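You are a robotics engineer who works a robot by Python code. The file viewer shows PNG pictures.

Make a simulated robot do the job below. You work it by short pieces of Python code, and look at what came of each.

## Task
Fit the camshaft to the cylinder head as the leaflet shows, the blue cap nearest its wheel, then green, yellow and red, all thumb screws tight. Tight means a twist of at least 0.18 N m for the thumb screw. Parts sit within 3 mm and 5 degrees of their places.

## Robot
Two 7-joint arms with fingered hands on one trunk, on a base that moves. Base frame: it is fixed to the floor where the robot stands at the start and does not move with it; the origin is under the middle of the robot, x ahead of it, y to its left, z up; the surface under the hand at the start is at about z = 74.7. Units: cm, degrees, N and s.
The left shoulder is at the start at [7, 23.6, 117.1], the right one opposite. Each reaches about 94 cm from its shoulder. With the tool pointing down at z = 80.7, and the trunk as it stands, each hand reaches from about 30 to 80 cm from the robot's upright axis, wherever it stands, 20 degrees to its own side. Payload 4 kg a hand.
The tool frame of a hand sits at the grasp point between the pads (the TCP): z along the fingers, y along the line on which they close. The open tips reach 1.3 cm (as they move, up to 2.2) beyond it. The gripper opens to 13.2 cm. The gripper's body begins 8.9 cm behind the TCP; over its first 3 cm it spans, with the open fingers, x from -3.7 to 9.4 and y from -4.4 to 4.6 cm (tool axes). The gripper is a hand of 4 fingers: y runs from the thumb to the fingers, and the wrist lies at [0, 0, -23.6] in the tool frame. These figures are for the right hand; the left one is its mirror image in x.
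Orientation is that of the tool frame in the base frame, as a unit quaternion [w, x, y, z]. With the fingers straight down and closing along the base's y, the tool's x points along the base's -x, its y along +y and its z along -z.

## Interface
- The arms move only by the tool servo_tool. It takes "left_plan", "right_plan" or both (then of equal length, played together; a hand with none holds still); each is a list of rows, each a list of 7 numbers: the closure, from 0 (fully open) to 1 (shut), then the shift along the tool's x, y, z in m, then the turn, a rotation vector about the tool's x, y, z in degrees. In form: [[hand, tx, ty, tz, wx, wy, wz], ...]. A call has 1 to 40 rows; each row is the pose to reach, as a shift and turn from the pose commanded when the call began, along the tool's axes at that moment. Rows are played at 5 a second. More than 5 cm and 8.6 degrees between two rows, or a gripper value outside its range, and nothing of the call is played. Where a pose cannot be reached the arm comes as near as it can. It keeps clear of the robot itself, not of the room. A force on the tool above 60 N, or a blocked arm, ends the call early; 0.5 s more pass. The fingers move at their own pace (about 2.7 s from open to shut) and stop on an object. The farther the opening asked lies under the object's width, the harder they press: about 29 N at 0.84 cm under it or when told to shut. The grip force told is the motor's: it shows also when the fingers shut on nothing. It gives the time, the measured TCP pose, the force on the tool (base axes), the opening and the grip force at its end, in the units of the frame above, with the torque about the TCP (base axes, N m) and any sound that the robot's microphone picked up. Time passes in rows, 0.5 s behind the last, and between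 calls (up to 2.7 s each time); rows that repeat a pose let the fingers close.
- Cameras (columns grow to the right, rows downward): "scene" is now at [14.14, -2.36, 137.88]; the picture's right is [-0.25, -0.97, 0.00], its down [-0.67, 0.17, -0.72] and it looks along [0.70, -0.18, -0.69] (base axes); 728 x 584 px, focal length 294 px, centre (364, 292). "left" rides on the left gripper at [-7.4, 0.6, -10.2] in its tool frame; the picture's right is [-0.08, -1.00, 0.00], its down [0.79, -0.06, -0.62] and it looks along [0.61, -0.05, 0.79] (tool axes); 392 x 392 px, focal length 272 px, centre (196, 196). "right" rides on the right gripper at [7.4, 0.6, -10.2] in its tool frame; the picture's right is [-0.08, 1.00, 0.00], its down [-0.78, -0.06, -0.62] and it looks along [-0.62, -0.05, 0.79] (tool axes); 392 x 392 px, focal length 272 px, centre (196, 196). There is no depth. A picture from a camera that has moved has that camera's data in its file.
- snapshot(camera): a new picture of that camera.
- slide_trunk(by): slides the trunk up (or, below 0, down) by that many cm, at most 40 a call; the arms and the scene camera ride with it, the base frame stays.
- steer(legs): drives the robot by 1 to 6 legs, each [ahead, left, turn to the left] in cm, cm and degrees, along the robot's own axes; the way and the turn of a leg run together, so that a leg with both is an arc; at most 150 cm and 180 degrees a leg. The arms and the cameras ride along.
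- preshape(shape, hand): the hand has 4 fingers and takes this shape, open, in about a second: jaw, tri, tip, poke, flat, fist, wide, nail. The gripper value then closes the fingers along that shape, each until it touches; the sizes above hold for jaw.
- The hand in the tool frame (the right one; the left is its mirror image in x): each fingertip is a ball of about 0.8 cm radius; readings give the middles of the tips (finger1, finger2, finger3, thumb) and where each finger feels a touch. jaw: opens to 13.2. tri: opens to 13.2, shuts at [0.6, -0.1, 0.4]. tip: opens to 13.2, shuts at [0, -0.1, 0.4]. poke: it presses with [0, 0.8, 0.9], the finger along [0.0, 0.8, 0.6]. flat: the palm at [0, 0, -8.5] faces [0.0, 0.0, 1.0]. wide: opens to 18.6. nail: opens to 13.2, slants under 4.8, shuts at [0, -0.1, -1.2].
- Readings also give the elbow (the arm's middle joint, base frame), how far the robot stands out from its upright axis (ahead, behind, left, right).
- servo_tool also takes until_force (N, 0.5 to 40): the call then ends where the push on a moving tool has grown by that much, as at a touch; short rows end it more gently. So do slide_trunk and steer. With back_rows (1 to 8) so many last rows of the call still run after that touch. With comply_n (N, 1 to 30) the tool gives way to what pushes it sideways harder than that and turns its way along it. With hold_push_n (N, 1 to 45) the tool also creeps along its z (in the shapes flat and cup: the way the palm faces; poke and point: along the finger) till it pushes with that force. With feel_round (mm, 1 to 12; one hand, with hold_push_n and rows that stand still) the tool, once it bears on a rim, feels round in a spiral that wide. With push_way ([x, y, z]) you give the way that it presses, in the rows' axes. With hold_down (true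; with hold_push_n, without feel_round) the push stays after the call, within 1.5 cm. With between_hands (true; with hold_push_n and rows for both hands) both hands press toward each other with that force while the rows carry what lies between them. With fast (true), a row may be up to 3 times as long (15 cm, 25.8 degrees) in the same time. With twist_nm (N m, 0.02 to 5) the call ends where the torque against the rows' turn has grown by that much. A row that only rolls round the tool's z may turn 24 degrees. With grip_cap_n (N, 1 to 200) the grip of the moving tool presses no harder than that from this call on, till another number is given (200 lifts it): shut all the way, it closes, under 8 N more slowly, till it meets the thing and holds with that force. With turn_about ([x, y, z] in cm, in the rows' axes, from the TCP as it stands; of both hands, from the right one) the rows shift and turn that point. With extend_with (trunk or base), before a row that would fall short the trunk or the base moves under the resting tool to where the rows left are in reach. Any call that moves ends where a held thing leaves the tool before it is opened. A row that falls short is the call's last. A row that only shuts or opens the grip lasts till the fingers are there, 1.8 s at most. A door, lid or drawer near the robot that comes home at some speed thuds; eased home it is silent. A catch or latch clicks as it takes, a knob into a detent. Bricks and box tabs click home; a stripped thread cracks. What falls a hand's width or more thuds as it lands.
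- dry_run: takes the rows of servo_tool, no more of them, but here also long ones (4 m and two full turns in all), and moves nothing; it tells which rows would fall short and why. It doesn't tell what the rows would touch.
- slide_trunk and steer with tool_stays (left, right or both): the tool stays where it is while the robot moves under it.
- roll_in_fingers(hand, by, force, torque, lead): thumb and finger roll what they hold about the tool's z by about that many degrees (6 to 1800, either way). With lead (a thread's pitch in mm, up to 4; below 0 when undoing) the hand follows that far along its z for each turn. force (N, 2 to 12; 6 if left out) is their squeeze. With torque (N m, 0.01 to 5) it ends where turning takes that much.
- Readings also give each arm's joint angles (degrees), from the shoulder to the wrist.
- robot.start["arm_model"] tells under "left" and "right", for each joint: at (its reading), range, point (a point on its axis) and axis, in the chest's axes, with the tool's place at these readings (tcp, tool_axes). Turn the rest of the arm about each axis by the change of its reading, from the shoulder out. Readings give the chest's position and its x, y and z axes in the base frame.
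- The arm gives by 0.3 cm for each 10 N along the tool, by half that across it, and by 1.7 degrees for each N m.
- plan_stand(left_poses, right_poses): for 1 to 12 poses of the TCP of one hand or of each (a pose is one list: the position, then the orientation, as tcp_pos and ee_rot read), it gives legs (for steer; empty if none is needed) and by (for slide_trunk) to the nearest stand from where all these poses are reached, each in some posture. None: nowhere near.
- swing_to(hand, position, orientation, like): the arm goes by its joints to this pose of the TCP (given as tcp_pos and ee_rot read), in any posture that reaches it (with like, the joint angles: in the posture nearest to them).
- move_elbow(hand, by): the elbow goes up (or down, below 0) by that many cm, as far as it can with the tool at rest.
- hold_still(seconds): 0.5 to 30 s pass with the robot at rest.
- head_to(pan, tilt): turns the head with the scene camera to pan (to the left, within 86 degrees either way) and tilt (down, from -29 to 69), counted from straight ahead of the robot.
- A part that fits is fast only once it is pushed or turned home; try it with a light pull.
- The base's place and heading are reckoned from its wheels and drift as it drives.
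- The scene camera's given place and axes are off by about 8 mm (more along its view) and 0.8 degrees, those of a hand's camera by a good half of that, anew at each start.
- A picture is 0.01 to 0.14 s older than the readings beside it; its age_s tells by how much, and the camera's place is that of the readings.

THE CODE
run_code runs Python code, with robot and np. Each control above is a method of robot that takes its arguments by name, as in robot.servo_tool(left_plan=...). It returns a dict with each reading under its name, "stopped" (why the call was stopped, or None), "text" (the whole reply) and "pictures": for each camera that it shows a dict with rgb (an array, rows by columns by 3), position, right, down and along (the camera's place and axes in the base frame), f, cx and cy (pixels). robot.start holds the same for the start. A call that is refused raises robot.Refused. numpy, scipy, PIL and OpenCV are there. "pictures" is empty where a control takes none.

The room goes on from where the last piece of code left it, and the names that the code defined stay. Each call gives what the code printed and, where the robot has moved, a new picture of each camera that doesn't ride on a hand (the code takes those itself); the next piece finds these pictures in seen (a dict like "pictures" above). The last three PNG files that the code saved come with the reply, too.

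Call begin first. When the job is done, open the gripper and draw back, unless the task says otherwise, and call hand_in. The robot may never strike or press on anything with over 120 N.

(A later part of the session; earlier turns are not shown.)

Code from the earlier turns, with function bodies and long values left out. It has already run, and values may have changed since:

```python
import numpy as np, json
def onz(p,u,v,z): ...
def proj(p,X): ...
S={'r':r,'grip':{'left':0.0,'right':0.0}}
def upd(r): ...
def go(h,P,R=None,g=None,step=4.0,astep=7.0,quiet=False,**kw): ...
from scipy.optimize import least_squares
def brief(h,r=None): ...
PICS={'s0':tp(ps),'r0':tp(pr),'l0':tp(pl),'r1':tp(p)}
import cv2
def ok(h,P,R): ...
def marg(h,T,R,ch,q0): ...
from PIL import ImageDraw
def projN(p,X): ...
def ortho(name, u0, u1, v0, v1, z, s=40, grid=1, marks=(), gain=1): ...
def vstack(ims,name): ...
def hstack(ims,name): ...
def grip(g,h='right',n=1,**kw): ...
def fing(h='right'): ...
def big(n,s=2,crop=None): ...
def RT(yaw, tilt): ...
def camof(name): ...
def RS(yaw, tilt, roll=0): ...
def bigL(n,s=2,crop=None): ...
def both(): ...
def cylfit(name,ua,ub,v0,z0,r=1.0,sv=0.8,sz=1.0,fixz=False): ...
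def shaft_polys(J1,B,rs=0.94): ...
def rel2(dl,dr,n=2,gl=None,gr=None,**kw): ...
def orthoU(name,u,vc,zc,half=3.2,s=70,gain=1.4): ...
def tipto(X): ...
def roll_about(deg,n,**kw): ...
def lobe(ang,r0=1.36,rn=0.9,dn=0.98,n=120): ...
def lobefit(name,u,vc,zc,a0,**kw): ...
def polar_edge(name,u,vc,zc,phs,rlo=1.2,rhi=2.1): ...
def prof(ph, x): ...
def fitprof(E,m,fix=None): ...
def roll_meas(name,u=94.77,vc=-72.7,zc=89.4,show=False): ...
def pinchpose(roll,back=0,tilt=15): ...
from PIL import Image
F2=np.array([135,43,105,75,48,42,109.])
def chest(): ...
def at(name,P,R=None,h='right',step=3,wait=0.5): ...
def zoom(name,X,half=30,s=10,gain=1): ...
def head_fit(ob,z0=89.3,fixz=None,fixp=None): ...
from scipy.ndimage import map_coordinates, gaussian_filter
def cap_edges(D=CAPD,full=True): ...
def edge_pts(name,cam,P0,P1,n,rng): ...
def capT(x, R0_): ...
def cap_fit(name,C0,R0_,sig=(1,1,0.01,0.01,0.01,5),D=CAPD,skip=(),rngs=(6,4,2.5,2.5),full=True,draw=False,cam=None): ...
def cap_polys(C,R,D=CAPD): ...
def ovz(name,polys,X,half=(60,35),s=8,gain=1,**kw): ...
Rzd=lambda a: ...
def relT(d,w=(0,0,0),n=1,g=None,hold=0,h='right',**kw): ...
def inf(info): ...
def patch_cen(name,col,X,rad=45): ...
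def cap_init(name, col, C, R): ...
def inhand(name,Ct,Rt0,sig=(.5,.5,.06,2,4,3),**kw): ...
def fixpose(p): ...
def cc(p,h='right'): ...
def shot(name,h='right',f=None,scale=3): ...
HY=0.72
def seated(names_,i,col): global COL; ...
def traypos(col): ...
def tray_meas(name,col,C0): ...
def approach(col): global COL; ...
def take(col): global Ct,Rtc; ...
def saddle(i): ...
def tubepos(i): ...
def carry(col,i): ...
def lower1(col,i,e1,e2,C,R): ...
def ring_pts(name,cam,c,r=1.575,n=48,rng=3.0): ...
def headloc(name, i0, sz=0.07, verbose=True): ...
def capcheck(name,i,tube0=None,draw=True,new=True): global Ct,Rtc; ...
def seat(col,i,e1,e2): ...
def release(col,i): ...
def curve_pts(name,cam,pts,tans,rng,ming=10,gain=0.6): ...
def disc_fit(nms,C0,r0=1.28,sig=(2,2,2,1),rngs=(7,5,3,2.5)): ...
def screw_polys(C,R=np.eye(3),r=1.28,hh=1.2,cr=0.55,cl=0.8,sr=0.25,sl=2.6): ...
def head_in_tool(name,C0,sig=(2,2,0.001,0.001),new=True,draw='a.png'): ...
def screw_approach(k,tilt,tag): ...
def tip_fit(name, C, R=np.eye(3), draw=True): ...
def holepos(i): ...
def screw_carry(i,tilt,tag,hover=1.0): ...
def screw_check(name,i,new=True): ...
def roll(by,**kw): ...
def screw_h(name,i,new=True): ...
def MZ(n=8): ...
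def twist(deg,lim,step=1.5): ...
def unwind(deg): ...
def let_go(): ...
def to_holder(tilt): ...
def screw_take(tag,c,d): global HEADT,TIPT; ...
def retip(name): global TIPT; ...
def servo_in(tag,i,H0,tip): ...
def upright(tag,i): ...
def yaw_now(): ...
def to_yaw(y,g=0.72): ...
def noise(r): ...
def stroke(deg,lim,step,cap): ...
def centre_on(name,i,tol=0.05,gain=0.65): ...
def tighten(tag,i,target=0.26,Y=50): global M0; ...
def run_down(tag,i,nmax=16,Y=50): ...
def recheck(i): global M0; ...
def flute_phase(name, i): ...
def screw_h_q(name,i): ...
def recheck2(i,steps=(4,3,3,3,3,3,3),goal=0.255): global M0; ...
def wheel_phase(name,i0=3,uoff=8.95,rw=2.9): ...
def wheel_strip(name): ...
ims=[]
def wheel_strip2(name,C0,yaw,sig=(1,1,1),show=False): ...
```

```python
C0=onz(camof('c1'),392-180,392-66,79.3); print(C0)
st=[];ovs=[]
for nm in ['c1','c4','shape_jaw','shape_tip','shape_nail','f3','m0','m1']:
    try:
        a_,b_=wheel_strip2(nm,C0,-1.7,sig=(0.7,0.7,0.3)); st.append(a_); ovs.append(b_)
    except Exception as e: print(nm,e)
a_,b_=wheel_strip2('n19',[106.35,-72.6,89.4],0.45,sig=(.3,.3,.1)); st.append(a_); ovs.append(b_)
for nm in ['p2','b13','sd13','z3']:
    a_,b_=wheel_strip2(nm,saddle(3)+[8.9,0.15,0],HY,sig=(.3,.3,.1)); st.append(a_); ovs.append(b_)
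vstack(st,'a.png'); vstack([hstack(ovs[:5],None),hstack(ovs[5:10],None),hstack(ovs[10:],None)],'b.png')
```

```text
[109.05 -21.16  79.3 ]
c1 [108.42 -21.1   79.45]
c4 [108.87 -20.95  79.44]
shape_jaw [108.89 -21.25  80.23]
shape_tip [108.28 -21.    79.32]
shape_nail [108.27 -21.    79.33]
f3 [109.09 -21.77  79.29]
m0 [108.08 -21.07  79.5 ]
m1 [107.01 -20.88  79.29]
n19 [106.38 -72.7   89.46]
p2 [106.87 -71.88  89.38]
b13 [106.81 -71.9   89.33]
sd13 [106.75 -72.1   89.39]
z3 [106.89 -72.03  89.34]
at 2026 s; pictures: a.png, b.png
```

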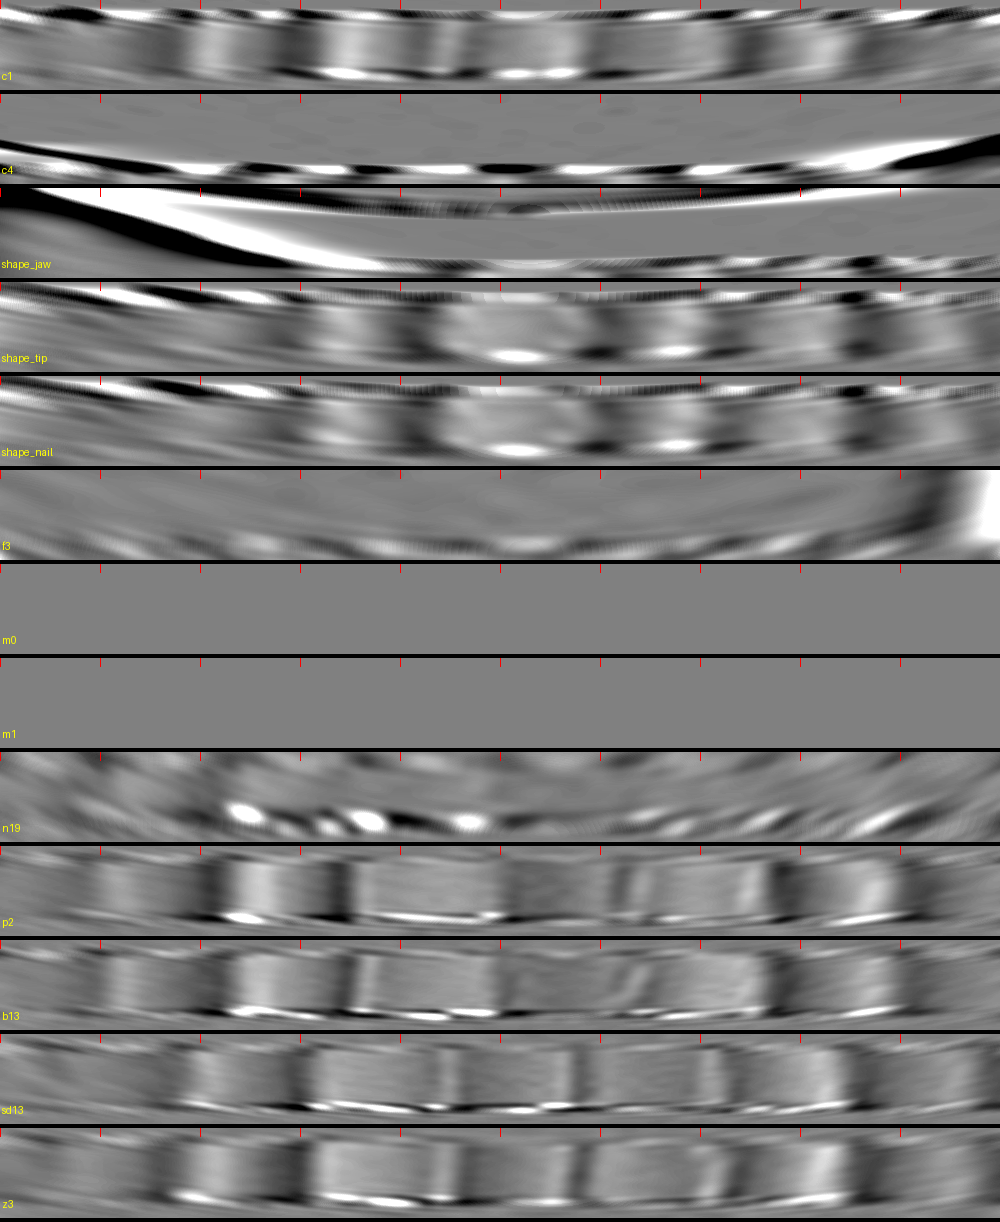

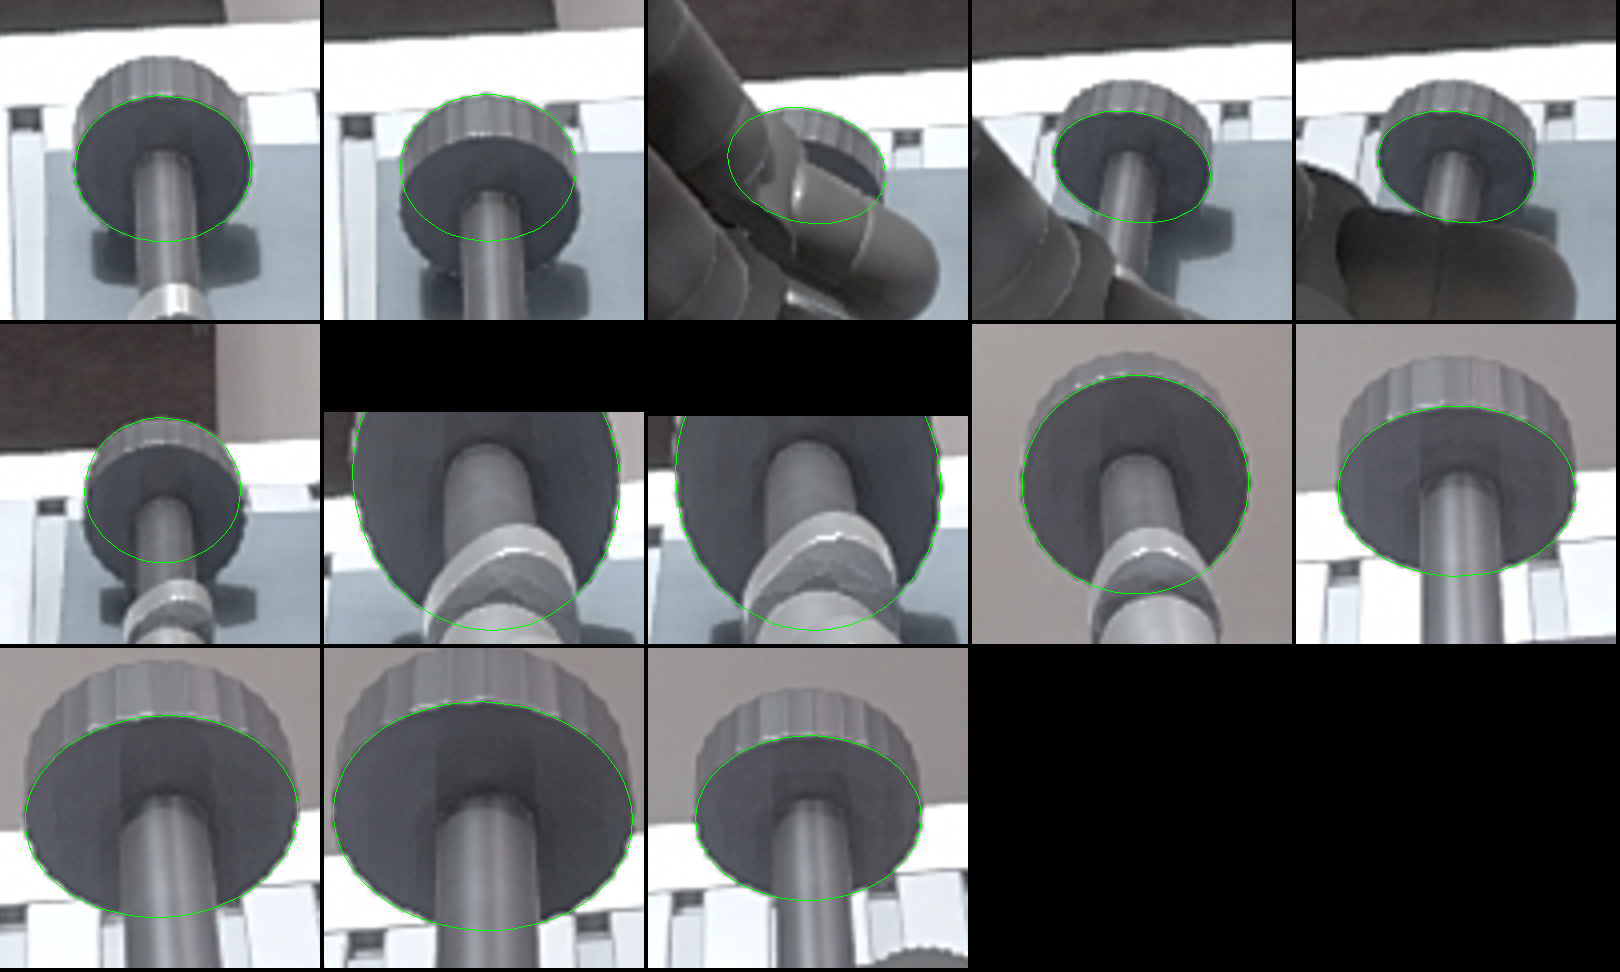

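```python
def core_v(name,C,yaw,r=0.95):
    # sideways offset of the shaft's core from its two outlines, on the stretch just before the lobe
    cam=camof(name); ex=Rzd(yaw)[:,0]; ey=Rzd(yaw)[:,1]; x=np.array([0.,r])
    for rng in (5,3,2):
        def pts(x):
            out=[]
            for s_ in np.linspace(-3.6,-0.9,10):
                A=C+s_*ex+x[0]*ey; v=A-cam['position']; v-=ex*(v@ex); D=np.linalg.norm(v); v/=D; sd=np.cross(ex,v)
                for sg in (-1,1): out.append(A+x[1]*(sg*sd*np.sqrt(1-(x[1]/D)**2)-v*x[1]/D))
            return out
        ms=curve_pts(name,cam,pts(x),[ex]*20,rng,ming=8)
        x=least_squares(lambda y:np.r_[[(proj(cam,pts(y)[k])-uv)@nr/0.4 for k,uv,nr in ms],y[0]/0.4,(y[1]-r)/0.03],x,loss='cauchy').x
    return x
ims=[]
Wc=np.array([108.35,-21.05,79.4])
for nm,Wn in [('c1',Wc),('c4',Wc+[0,0.1,0]),('shape_tip',Wc),('f3',Wc+[-0.6,-0.7,0])]:
    C=Wn-11.6*Rzd(-1.7)[:,0]; x=core_v(nm,C,-1.7); print(nm,x.round(2)); ims.append(roll_meas(nm,u=C[0],vc=C[1]+x[0],zc=C[2]).resize((400,400)))
for nm in ['z2','z3','z6','z5','p2','p3','b14','g8']:
    d=headloc(nm,3 if nm in('p2','z3','z5','b14') else 2,verbose=False); C=saddle(3)+d-2.63*Rzd(HY)[:,0]; x=core_v(nm,C,HY); print(nm,x.round(2))
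    ims.append(roll_meas(nm,u=C[0],vc=C[1]+x[0],zc=C[2]).resize((400,400)))
vstack([hstack(ims[:4],None),hstack(ims[4:8],None),hstack(ims[8:],None)],'a.png')
```

```text
c1 [-0.08  0.94]
c1 roll fit [ 5.64 -0.02  0.07  1.35] inl 34
c4 [-0.07  1.08]
c4 roll fit [-11.76   0.12  -0.07   1.46] inl 25
shape_tip [-0.03  0.93]
shape_tip roll fit [-9.02  0.23  0.01  1.65] inl 11
f3 [-0.03  1.06]
f3 roll fit [15.79 -0.04  0.17  1.37] inl 18
z2 [-0.06  0.92]
z2 roll fit [10.5   0.01  0.09  1.32] inl 36
z3 [-0.06  0.97]
z3 roll fit [11.01 -0.    0.09  1.3 ] inl 35
z6 [-0.05  0.87]
z6 roll fit [12.54  0.03  0.04  1.32] inl 31
z5 [-0.12  0.9 ]
z5 roll fit [9.01 0.   0.04 1.34] inl 38
p2 [0.04 0.95]
p2 roll fit [-2.02 -0.    0.04  1.35] inl 28
p3 [0.02 0.92]
p3 roll fit [-0.05 -0.    0.05  1.35] inl 36
b14 [0.06 0.93]
b14 roll fit [-7.91  0.22 -0.17  1.55] inl 25
g8 [0.   0.97]
g8 roll fit [-1.87 -0.02  0.03  1.35] inl 25
at 2026 s; pictures: a.png
```

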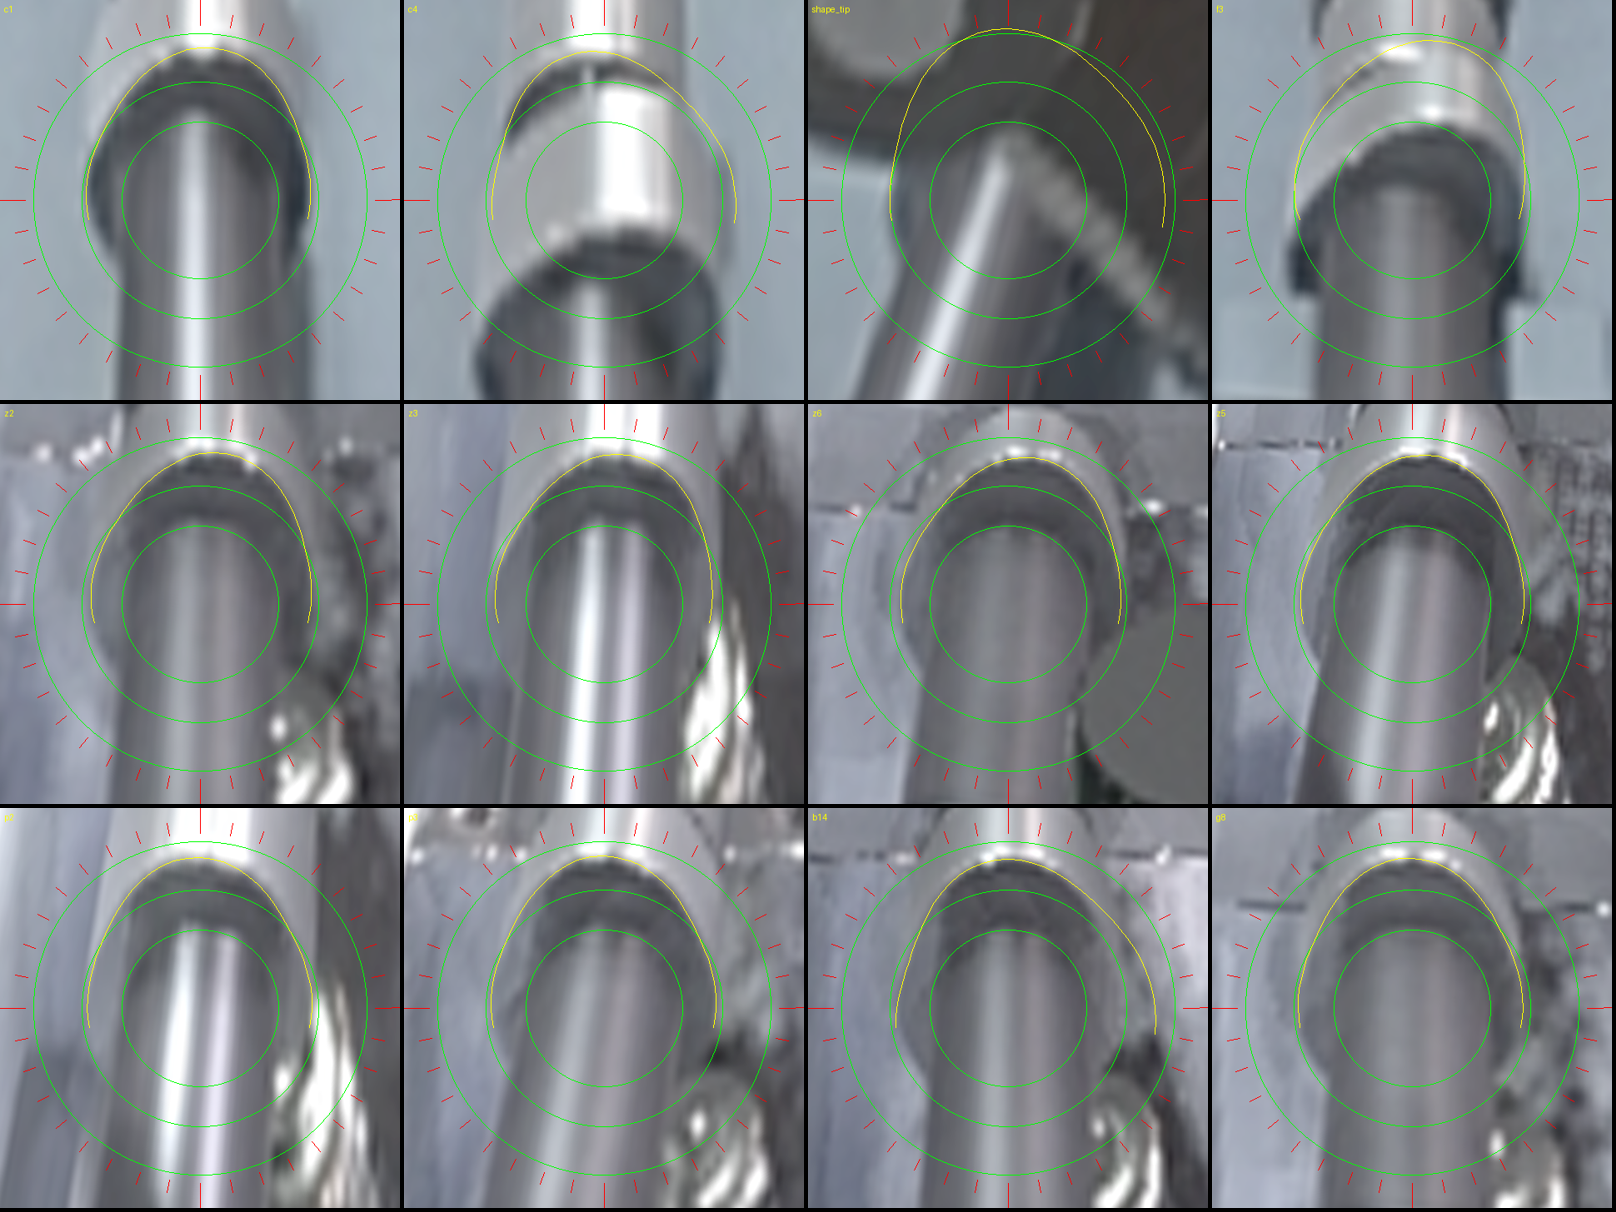

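```python
ims=[]
for nm in ['c1','t1','c2','t2']:
    for u0,vv in ((93.9,-20.8),(73.5,-20.2)):
        uv=proj(camof(nm),[u0,vv,79.3])
        if 15<uv[0]<377 and 15<uv[1]<377: ims.append(ortho(nm,u0-2.2,u0+2.2,vv-3,vv+3,79.3,s=90,gain=1.4))
vstack([hstack(ims[:4],None)]+([hstack(ims[4:],None)] if len(ims)>4 else []),'a.png')
hstack([zoom('c1',[93.9,-20.8,79],(30,22),14,1.4),zoom('c1',[73.5,-20.2,79],(36,22),11,1.4)],'b.png')
```

```text
at 2026 s; pictures: a.png, b.png
```

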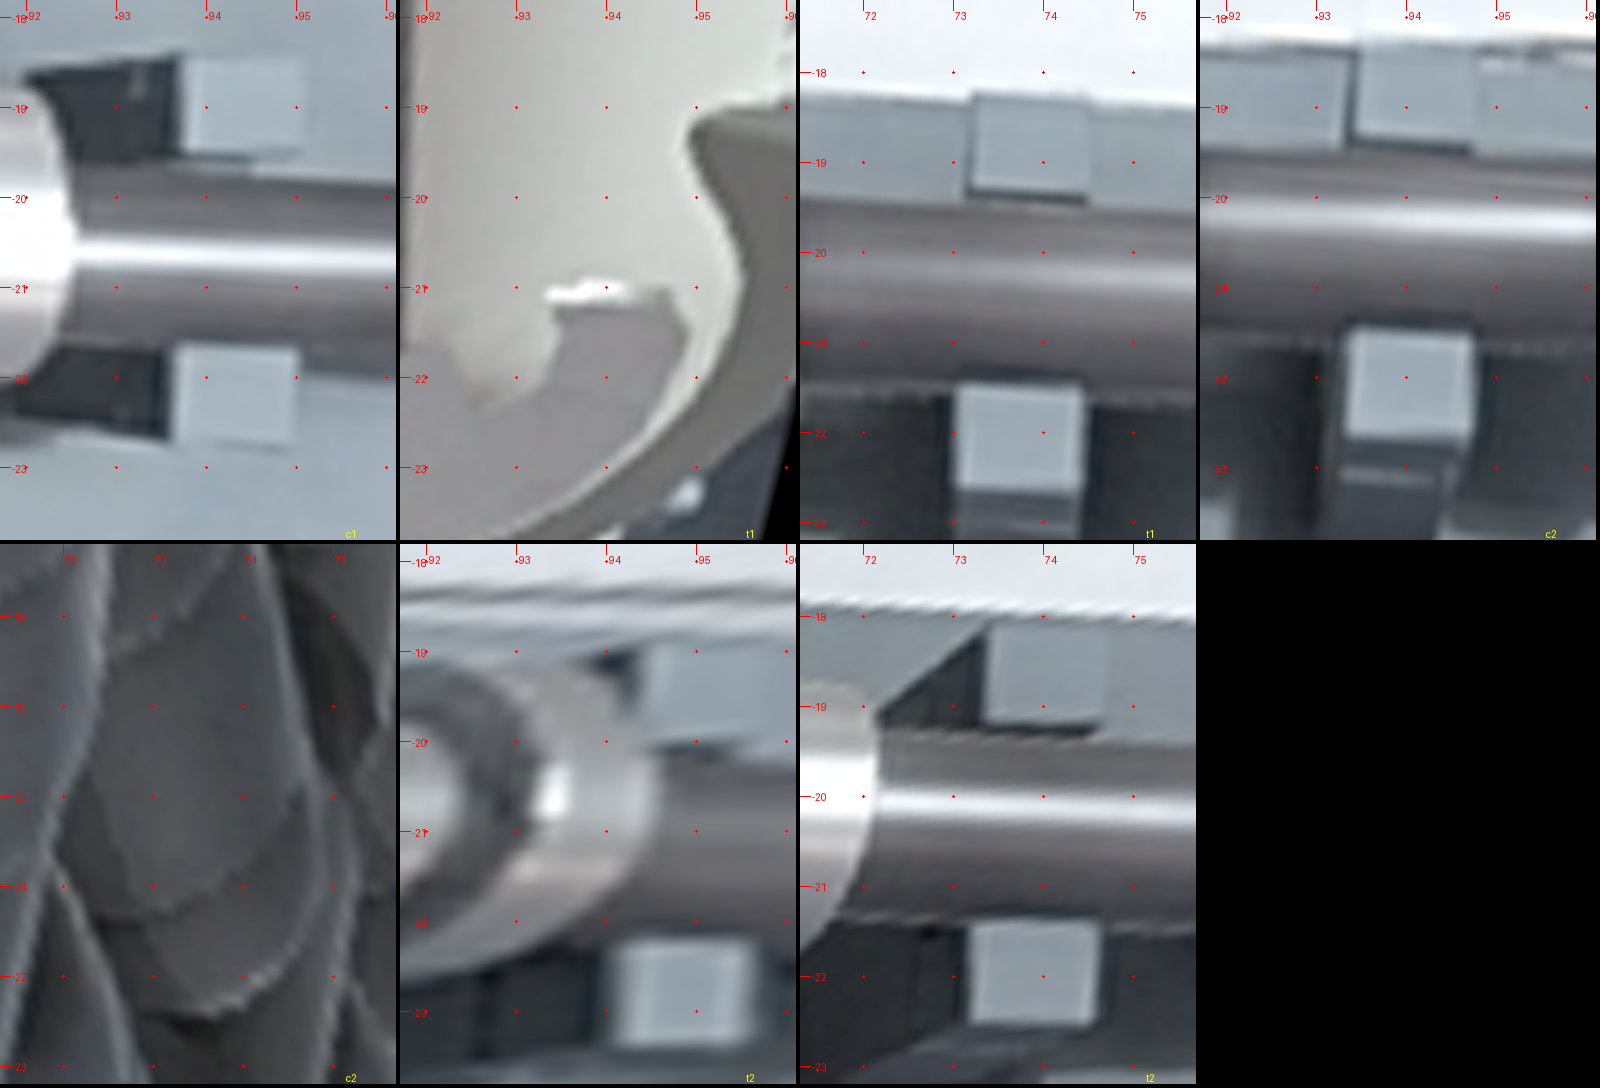

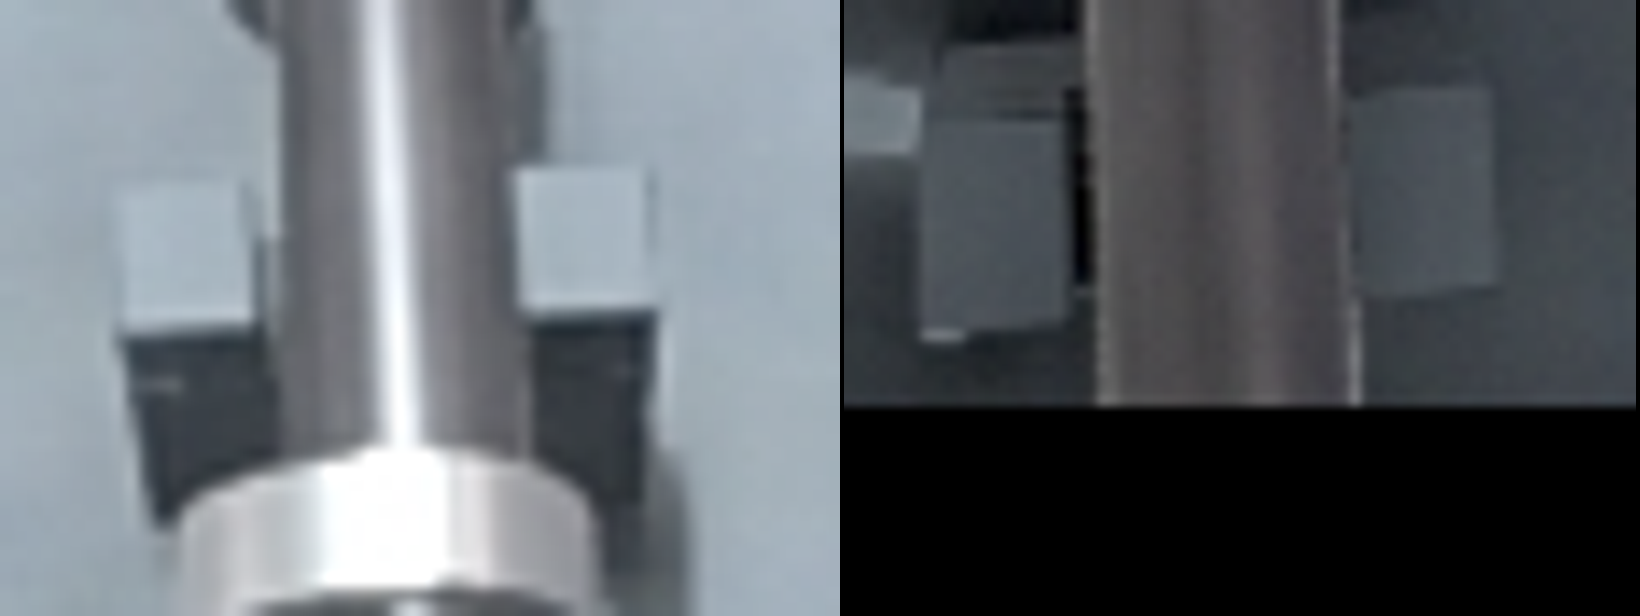

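```python
import inspect
r=robot.snapshot(camera='scene')
print(r['text'][:1500])
from PIL import Image
p=r['pictures']['scene']
Image.fromarray(p['rgb']).resize((1456,1168),Image.LANCZOS).save('scene_now.png')
r2=robot.snapshot(camera='right')
Image.fromarray(r2['pictures']['right']['rgb']).resize((784,784),Image.LANCZOS).save('right_now.png')
import os
print(sorted(os.listdir('.'))[:400])
```

```text
taken
['.link', '.mark', '.new', '.shown', 'a.png', 'b.png', 'b10.png', 'b11.png', 'b8.png', 'b9.png', 'c.png', 'chk.png', 'g3.png', 'g4.png', 'h0.png', 'h1.png', 'l.png', 'leaf3_x.png', 'leaf4_x.png', 'leaf6_x.png', 'now.json', 'pics', 'printed.txt', 'r.png', 'right_now.png', 's.png', 'scene_now.png', 'y.png']
at 2026 s; pictures: scene_now.png, right_now.png
```

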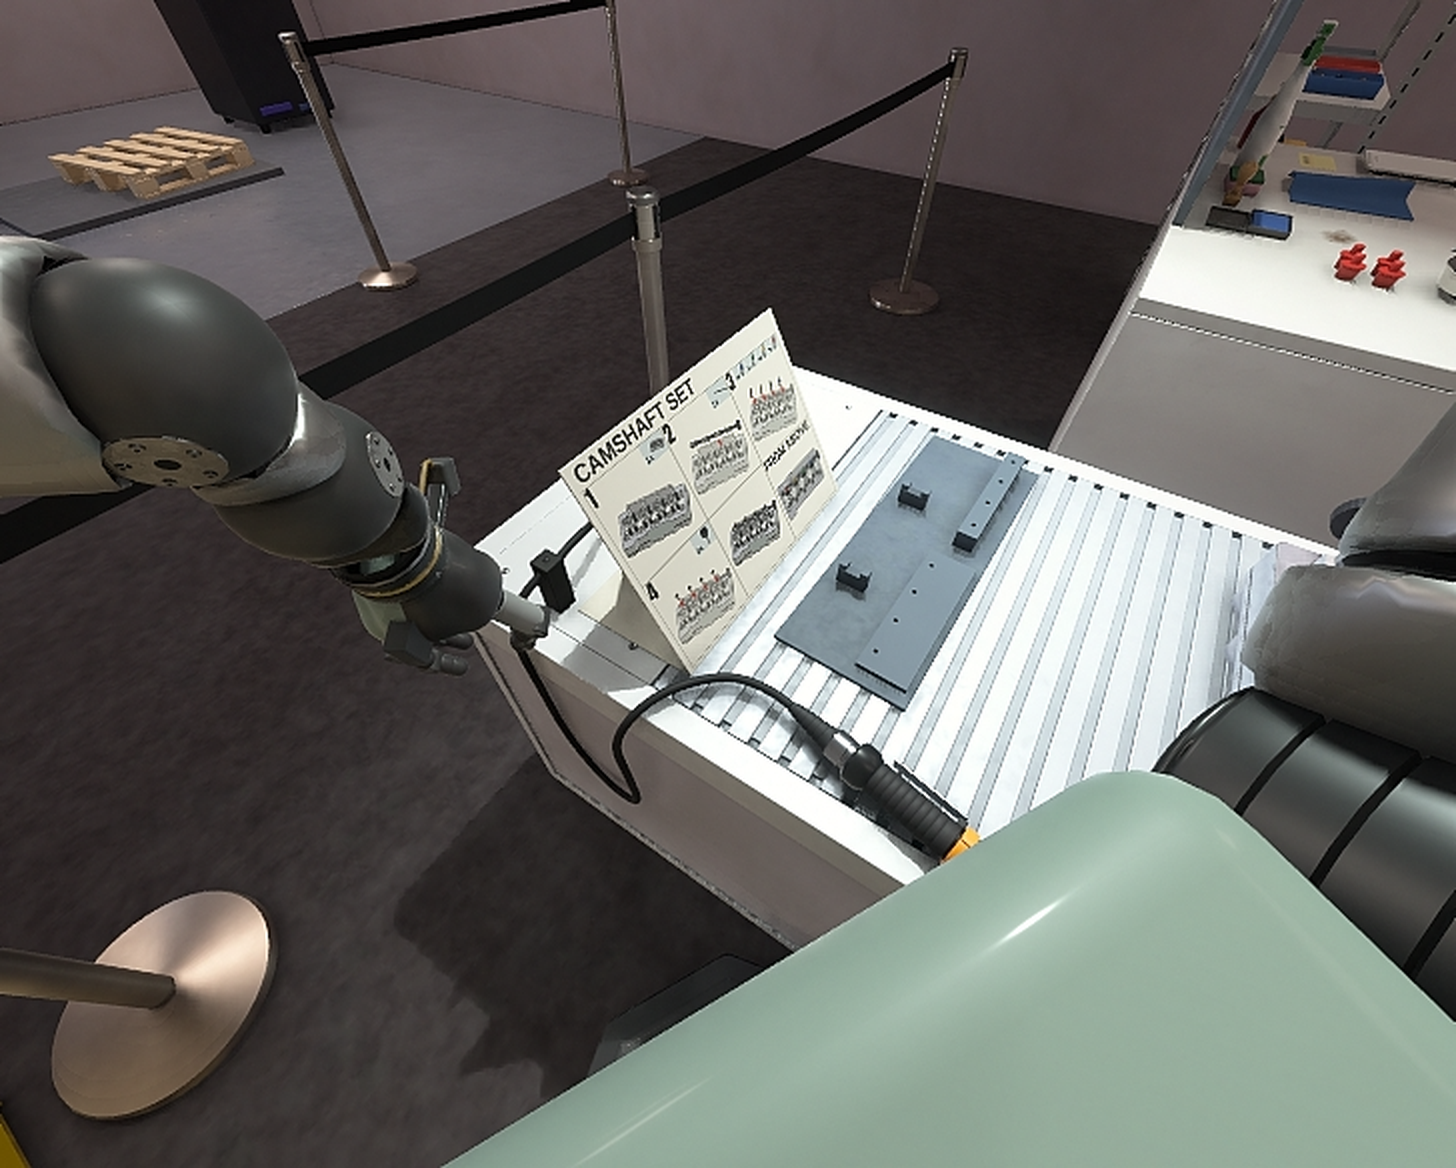

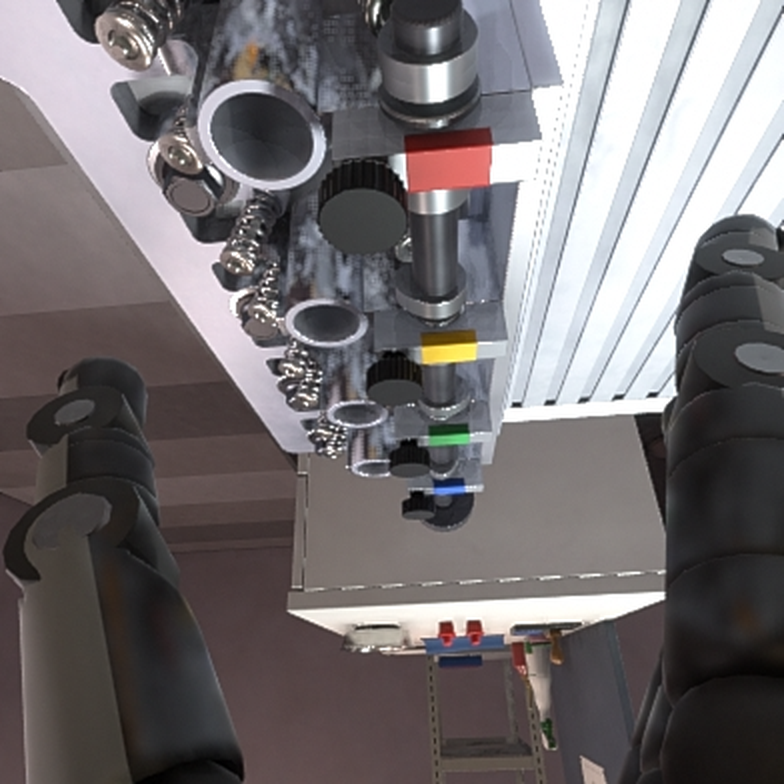

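```python
print(list(PICS.keys()))
for n in ['leaf3_x.png','leaf4_x.png','leaf6_x.png']:
    im=Image.open(n); print(n,im.size); im.save('v_'+n)
```

```text
['s0', 'r0', 'l0', 'r1', 'leaf1', 'leaf3', 'leaf6', 'leaf4', 't1', 't2', 'h1', 'h2', 'c1', 'c2', 'shape_jaw', 'shape_tri', 'shape_tip', 'shape_nail', 'g0', 'g1', 'g2', 'g3', 'g4', 'g5', 'g6', 'g7', 'g8', 's1', 'back1', 'back2', 'cal0', 'cal1', 'cal2', 'cal3', 'cal4', 'cal5', 'cal6', 'cal7', 'cal8', 'cal9', 'base1', 'm0', 'm1', 'c3', 'c4', 'base2', 'lc0', 'lc1', 'lc2', 'lc3', 'lc4', 'lc5', 'lc6', 'lc7', 'lc8', 'd0', 'd1', 'd2', 'd3', 'd4', 'base3', 'e3', 'e4', 'e5', 'e1', 'e2', 'f1', 'f2', 'f3', 'k0r', 'k0l', 'k1r', 'k1l', 'k2r', 'k2l', 'k3r', 'k3l', 'k4r', 'k4l', 'k5r', 'k5l', 'k6r', 'k6l', 'k7r', 'k7l', 'k8r', 'k8l', 'k9r', 'k9l', 'k10r', 'k10l', 'k11l', 'k12l', 'k12r', 'k13l', 'k13r', 'k14l', 'k14r', 'n1', 'n2', 'n3', 'n4', 'n5', 'n6', 'n7', 'n8', 'n9', 'n10', 'n11', 'n12', 'n13', 'n14', 'n15', 'n16', 'n17', 'n18', 'n19', 'p1', 'p2', 'p3', 'p4', 'p5', 'q1', 'q2', 'q3', 'q4', 'b0', 'b1', 'b2', 'b3', 'b4', 'b5', 'b6', 'b7', 'b8', 'b9', 'b10', 'b11', 'b12', 'b13', 'b14', 'b15', 'y0', 'y1', 'y2', 'y3', 'y4', 'y6', 'y7', 'y8', 'r2', 'r3', 'r4', 'r6', 'r7', 'r8', 'all1', 'w1', 'w2', 'w3', 'w4', 'sa0', 'sa1', 'sa2', 'sa3', 'sa4', 'sa5', 'sa6', 'sa7', 'sa8', 'sa9', 'sa10', 'sa11', 'sa12', 'sa13', 'sa14', 'sa15', 'sa16', 'sa17', 'sa18', 'sa19', 'sb0', 'sb1', 'sb2', 'sb4', 'sb5', 'sb6', 'sb7', 'sb8', 'sb9', 'sb10', 'sb11', 'sb12', 'sb13', 'sb14', 'sbr', 'sb15', 'sbt', 'sc0', 'sc1', 'sc2', 'sc4', 'sc5', 'sc6', 'sc8', 'sc9', 'sc10', 'sc11', 'sc12', 'sc13', 'sc14', 'scr', 'sc15', 'sct', 'sd0', 'sd1', 'sd2', 'sd4', 'sd5', 'sd6', 'sd7', 'sd8', 'sd9', 'sd11', 'sdr', 'sd12', 'sd13', 'sdt', 'v2', 'v1', 'v0', 'vv', 'z1', 'z2', 'z3',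 'z4', 'z5', 'z6', 'z7', 'z8']
leaf3_x.png (1176, 1176)
leaf4_x.png (1176, 1176)
leaf6_x.png (1176, 1176)
at 2026 s; pictures: v_leaf3_x.png, v_leaf4_x.png, v_leaf6_x.png
```

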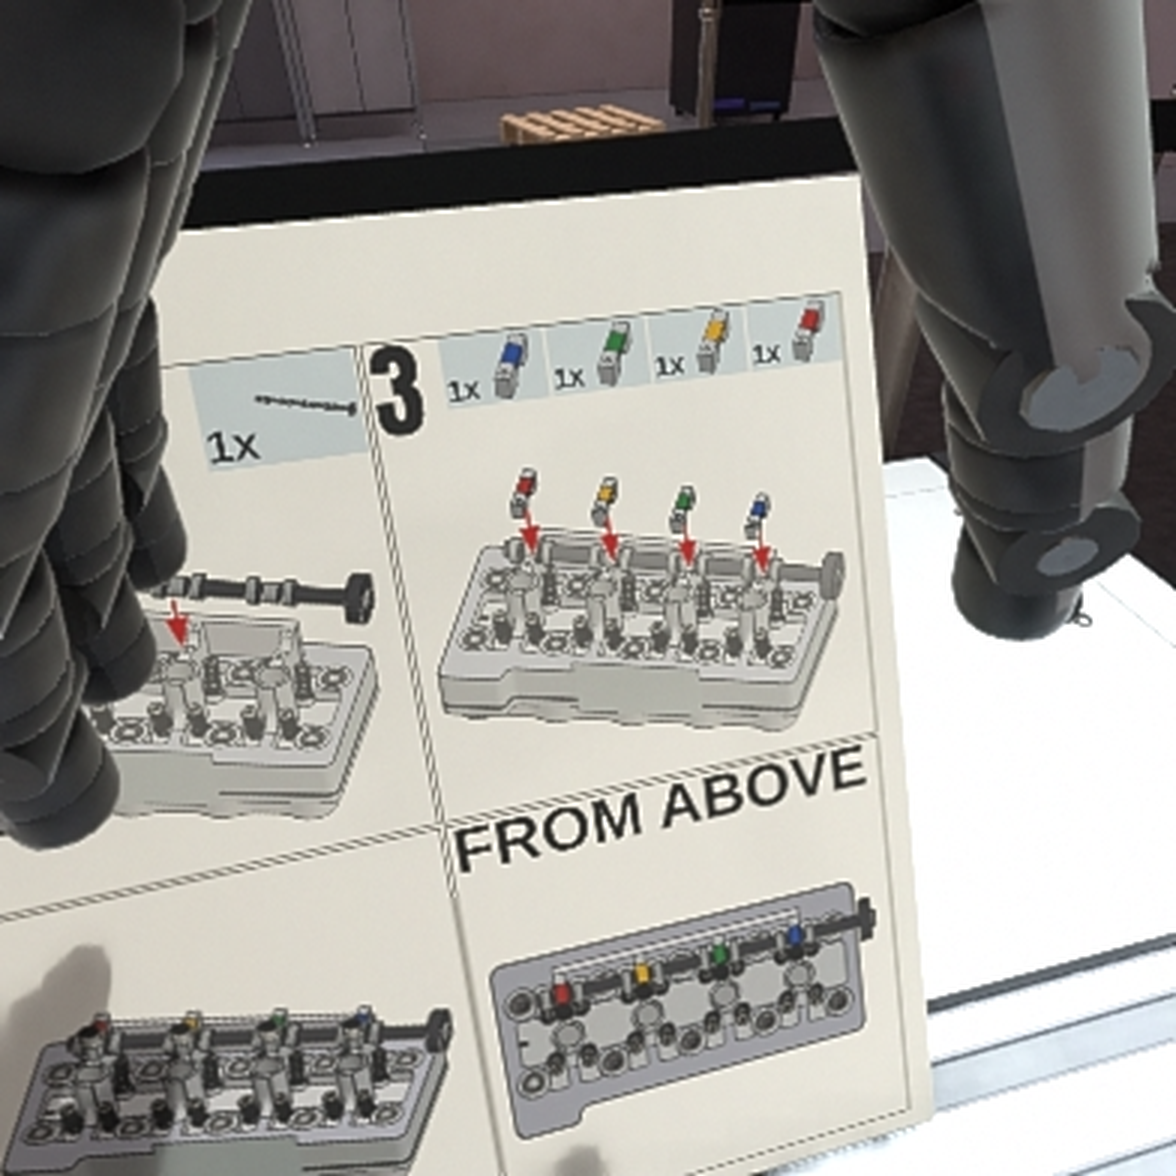

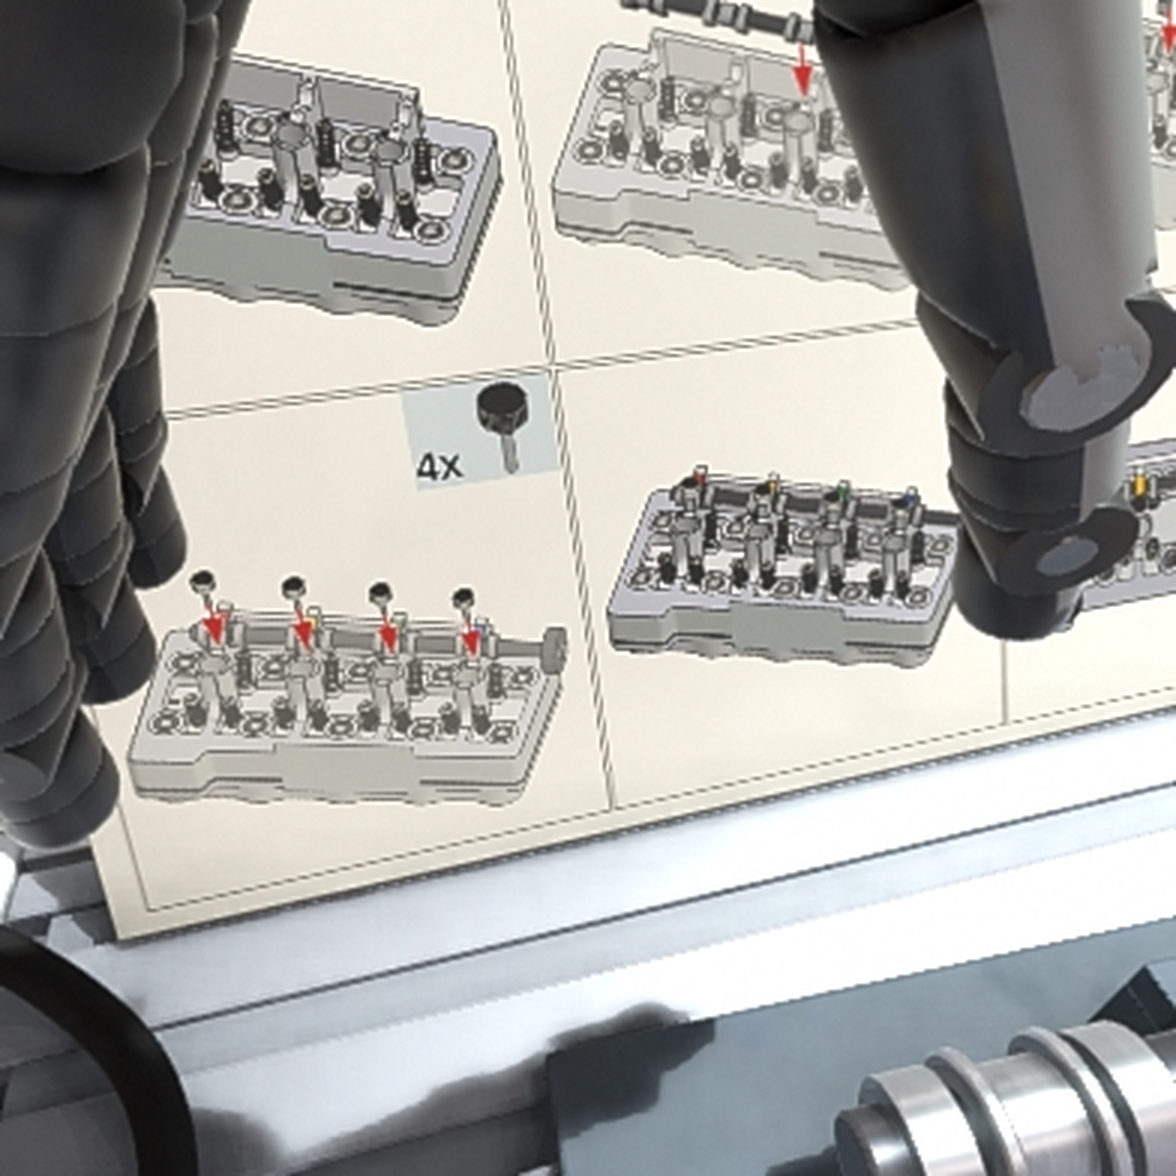

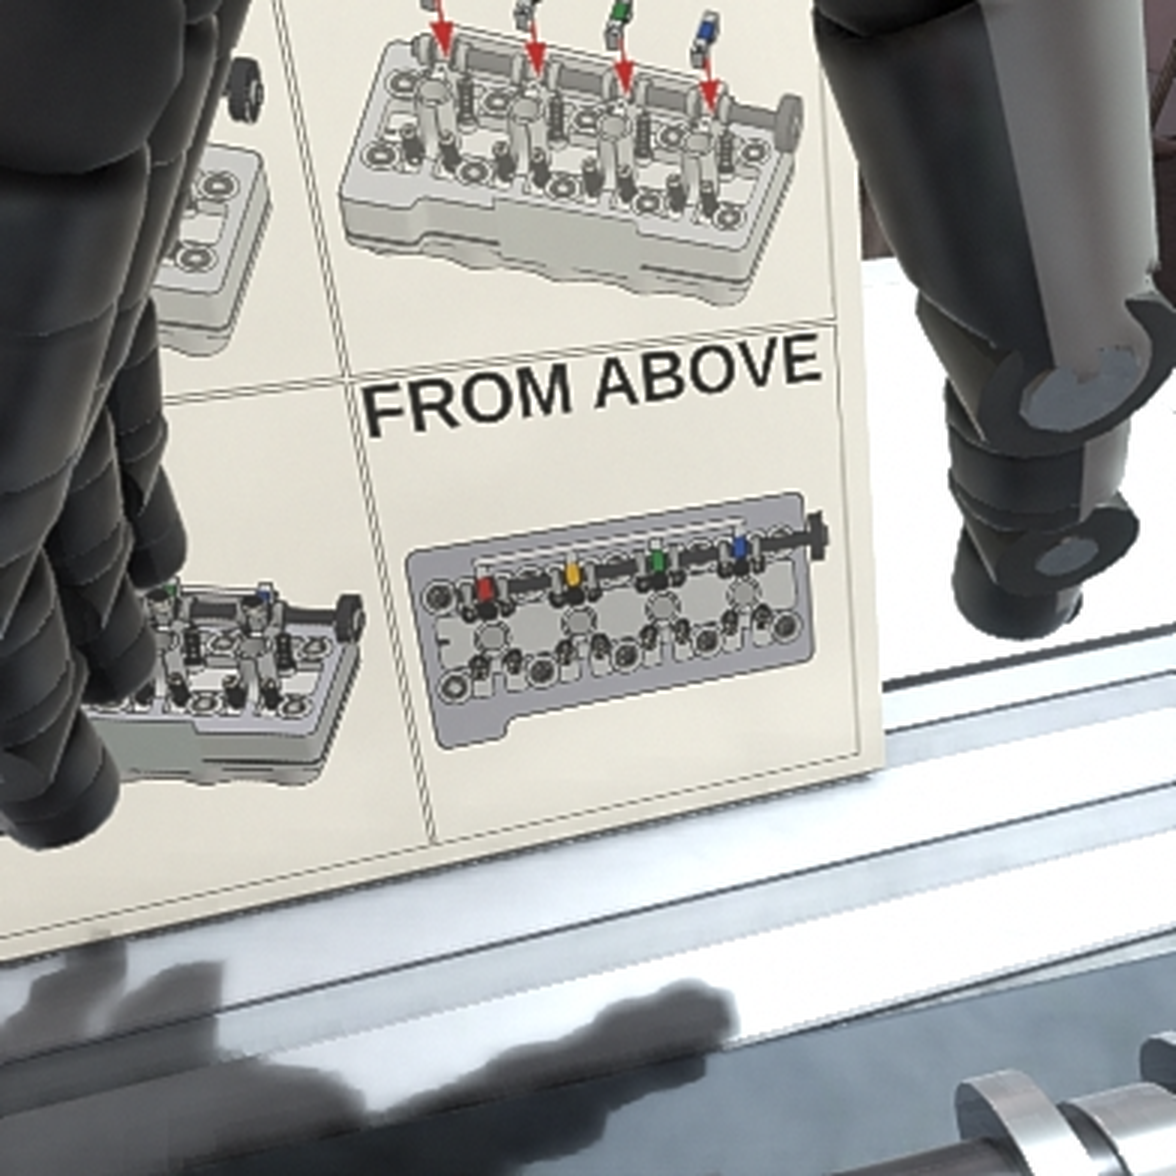

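```python
for n in ['p1','p2','p3','p4','p5','z1','z2','z3','z4','z5','z6','z7','z8']:
    P,R=PICS[n]['pose']; print(n,np.round(P,2),'tilt',round(np.degrees(np.arcsin(R[0,2])),1),'y',np.round(R[:,1],2))
for tilt in [14,18,22,25,28]:
    for P in [(107.6,-72.05,93.5),(107.6,-72.05,99)]:
        print(tilt,P,marg('right',np.array(P),RT(0,tilt),chest(),F2))
```

```text
p1 [ 84.04 -66.06  99.77] tilt 0.1 y [-0.  1.  0.]
p2 [ 95.14 -74.08  98.16] tilt -0.2 y [0. 1. 0.]
p3 [ 84.82 -75.92  98.09] tilt 0.0 y [ 0.    1.   -0.01]
p4 [ 75.17 -73.94  97.89] tilt 0.2 y [0. 1. 0.]
p5 [ 66.   -74.03  98.12] tilt -0.1 y [ 0.  1. -0.]
z1 [ 69.9  -73.56 100.97] tilt 0.3 y [ 0.  1. -0.]
z2 [ 81.93 -73.4   99.97] tilt -0.3 y [-0.  1.  0.]
z3 [ 93.99 -73.7   98.82] tilt 0.2 y [-0.  1. -0.]
z4 [ 85.95 -78.02 102.18] tilt -0.1 y [-0.94  0.35  0.  ]
z5 [ 95.71 -74.3   97.52] tilt 30.3 y [-0.  1. -0.]
z6 [ 86.25 -73.84  97.58] tilt 30.3 y [-0.  1. -0.]
z7 [ 75.75 -74.11  97.84] tilt 29.8 y [-0.  1.  0.]
z8 [ 67.35 -73.84  98.43] tilt 24.1 y [-0.  1. -0.]
14 (107.6, -72.05, 93.5) (-1, array([120.15,  77.59, 147.  ,  17.4 ,   5.19,  65.17,  76.45]))
14 (107.6, -72.05, 99) (1, array([128.4 ,  76.13, 145.75,  13.56,   3.09,  71.57,  74.84]))
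18 (107.6, -72.05, 93.5) (20, array([135.76,  74.84, 126.43,  27.27,  24.69,  53.61,  93.58]))
18 (107.6, -72.05, 99) (23, array([145.6 ,  72.4 , 116.62,  25.44,  29.23,  58.46,  97.68]))
22 (107.6, -72.05, 93.5) (30, array([134.79,  71.65, 113.91,  32.64,  38.82,  40.67, 106.45]))
22 (107.6, -72.05, 99) (25, array([144.62,  68.97, 105.13,  31.53,  42.2 ,  45.3 , 109.  ]))
25 (107.6, -72.05, 93.5) (36, array([133.09,  68.47, 108.64,  38.45,  42.48,  31.22, 109.48]))
25 (107.6, -72.05, 99) (28, array([141.87,  65.67, 100.15,  37.56,  46.21,  35.31, 112.08]))
28 (107.6, -72.05, 93.5) (38, array([131.51,  65.62, 105.82,  44.23,  43.52,  23.2 , 109.91]))
28 (107.6, -72.05, 99) (30, array([139.09,  62.65,  97.43,  43.57,  47.68,  26.66, 112.68]))
at 2026 s; pictures: none, as the robot has not moved
```

```python
P=np.array([70,-72.4,105.]); R=RT(0,22)
if ok('right',P,R): go('right',P,R,step=2.5)
r=upd(robot.preshape(shape='tip',hand='right')); S['grip']['right']=0.0; brief('right')
grip(1.0,n=3,grip_cap_n=8); brief('right'); fing()
P=np.array([106.0,-72.05,103.]);
if ok('right',P,R): go('right',P,R,step=2.5,until_force=6)
upd(robot.hold_still(seconds=0.5)); p=shot('z9','right'); brief('right'); fing()
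Image.fromarray(np.asarray(p['rgb']).astype(np.uint8)).resize((1176,1176),Image.LANCZOS).save('a.png')
```

```text
right t 2027.0 pos [ 69.86 -72.39 105.2 ] z [0.373, -0.004, -0.928] yaw -0.4 F [0.1 0.4 0. ] M [-0.01  0.03 -0.01] w 13.15 gf 0.1 J [146.8, 27.0, 58.9, 128.4, 64.5, 14.4, 64.5] stop None
right t 2027.9 pos [ 69.85 -72.41 105.16] z [0.374, -0.002, -0.928] yaw -0.4 F [ 0.   0.8 -0.7] M [-0.   -0.02  0.04] w 13.13 gf 0.1 J [146.9, 27.0, 58.8, 128.5, 64.5, 14.3, 64.4] stop None
right t 2033.8 pos [ 69.85 -72.41 105.16] z [0.374, -0.002, -0.928] yaw -0.4 F [ 0.2 -1.  -0.8] M [-0.01 -0.04  0.03] w 0.0 gf 7.5 J [146.9, 27.0, 58.9, 128.5, 64.5, 14.3, 64.4] stop None
{'right_gripper_width': 0.0, 'right_grasp_force': 7.5, 'right_fingertips': [[2.33, 10.19, -1.27], [0.01, 0.45, 0.62], [-2.25, 10.17, -1.24], [-0.03, -0.94, 0.4]]}
right t 2049.1 pos [106.01 -71.87 102.95] z [0.372, 0.0, -0.928] yaw 0.2 F [ 0.4 -0.1  0.3] M [-0.   -0.04 -0.02] w 0.0 gf 7.9 J [151.5, 62.0, 95.6, 40.2, 45.9, 43.2, 109.5] stop None
right t 2049.7 pos [106.03 -71.99 102.98] z [0.372, 0.0, -0.928] yaw 0.2 F [ 0.1 -0.5 -0.1] M [ 0.02 -0.    0.01] w 0.0 gf 8.2 J [151.4, 61.6, 95.4, 40.8, 46.0, 42.8, 109.6] stop None
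{'right_gripper_width': 0.0, 'right_grasp_force': 8.2, 'right_fingertips': [[2.25, 7.68, 0.25], [0.05, 0.37, 0.58], [-2.29, 7.78, 0.32], [-0.04, -0.9, 0.25]]}
at 2050 s; pictures: scene, a.png
```

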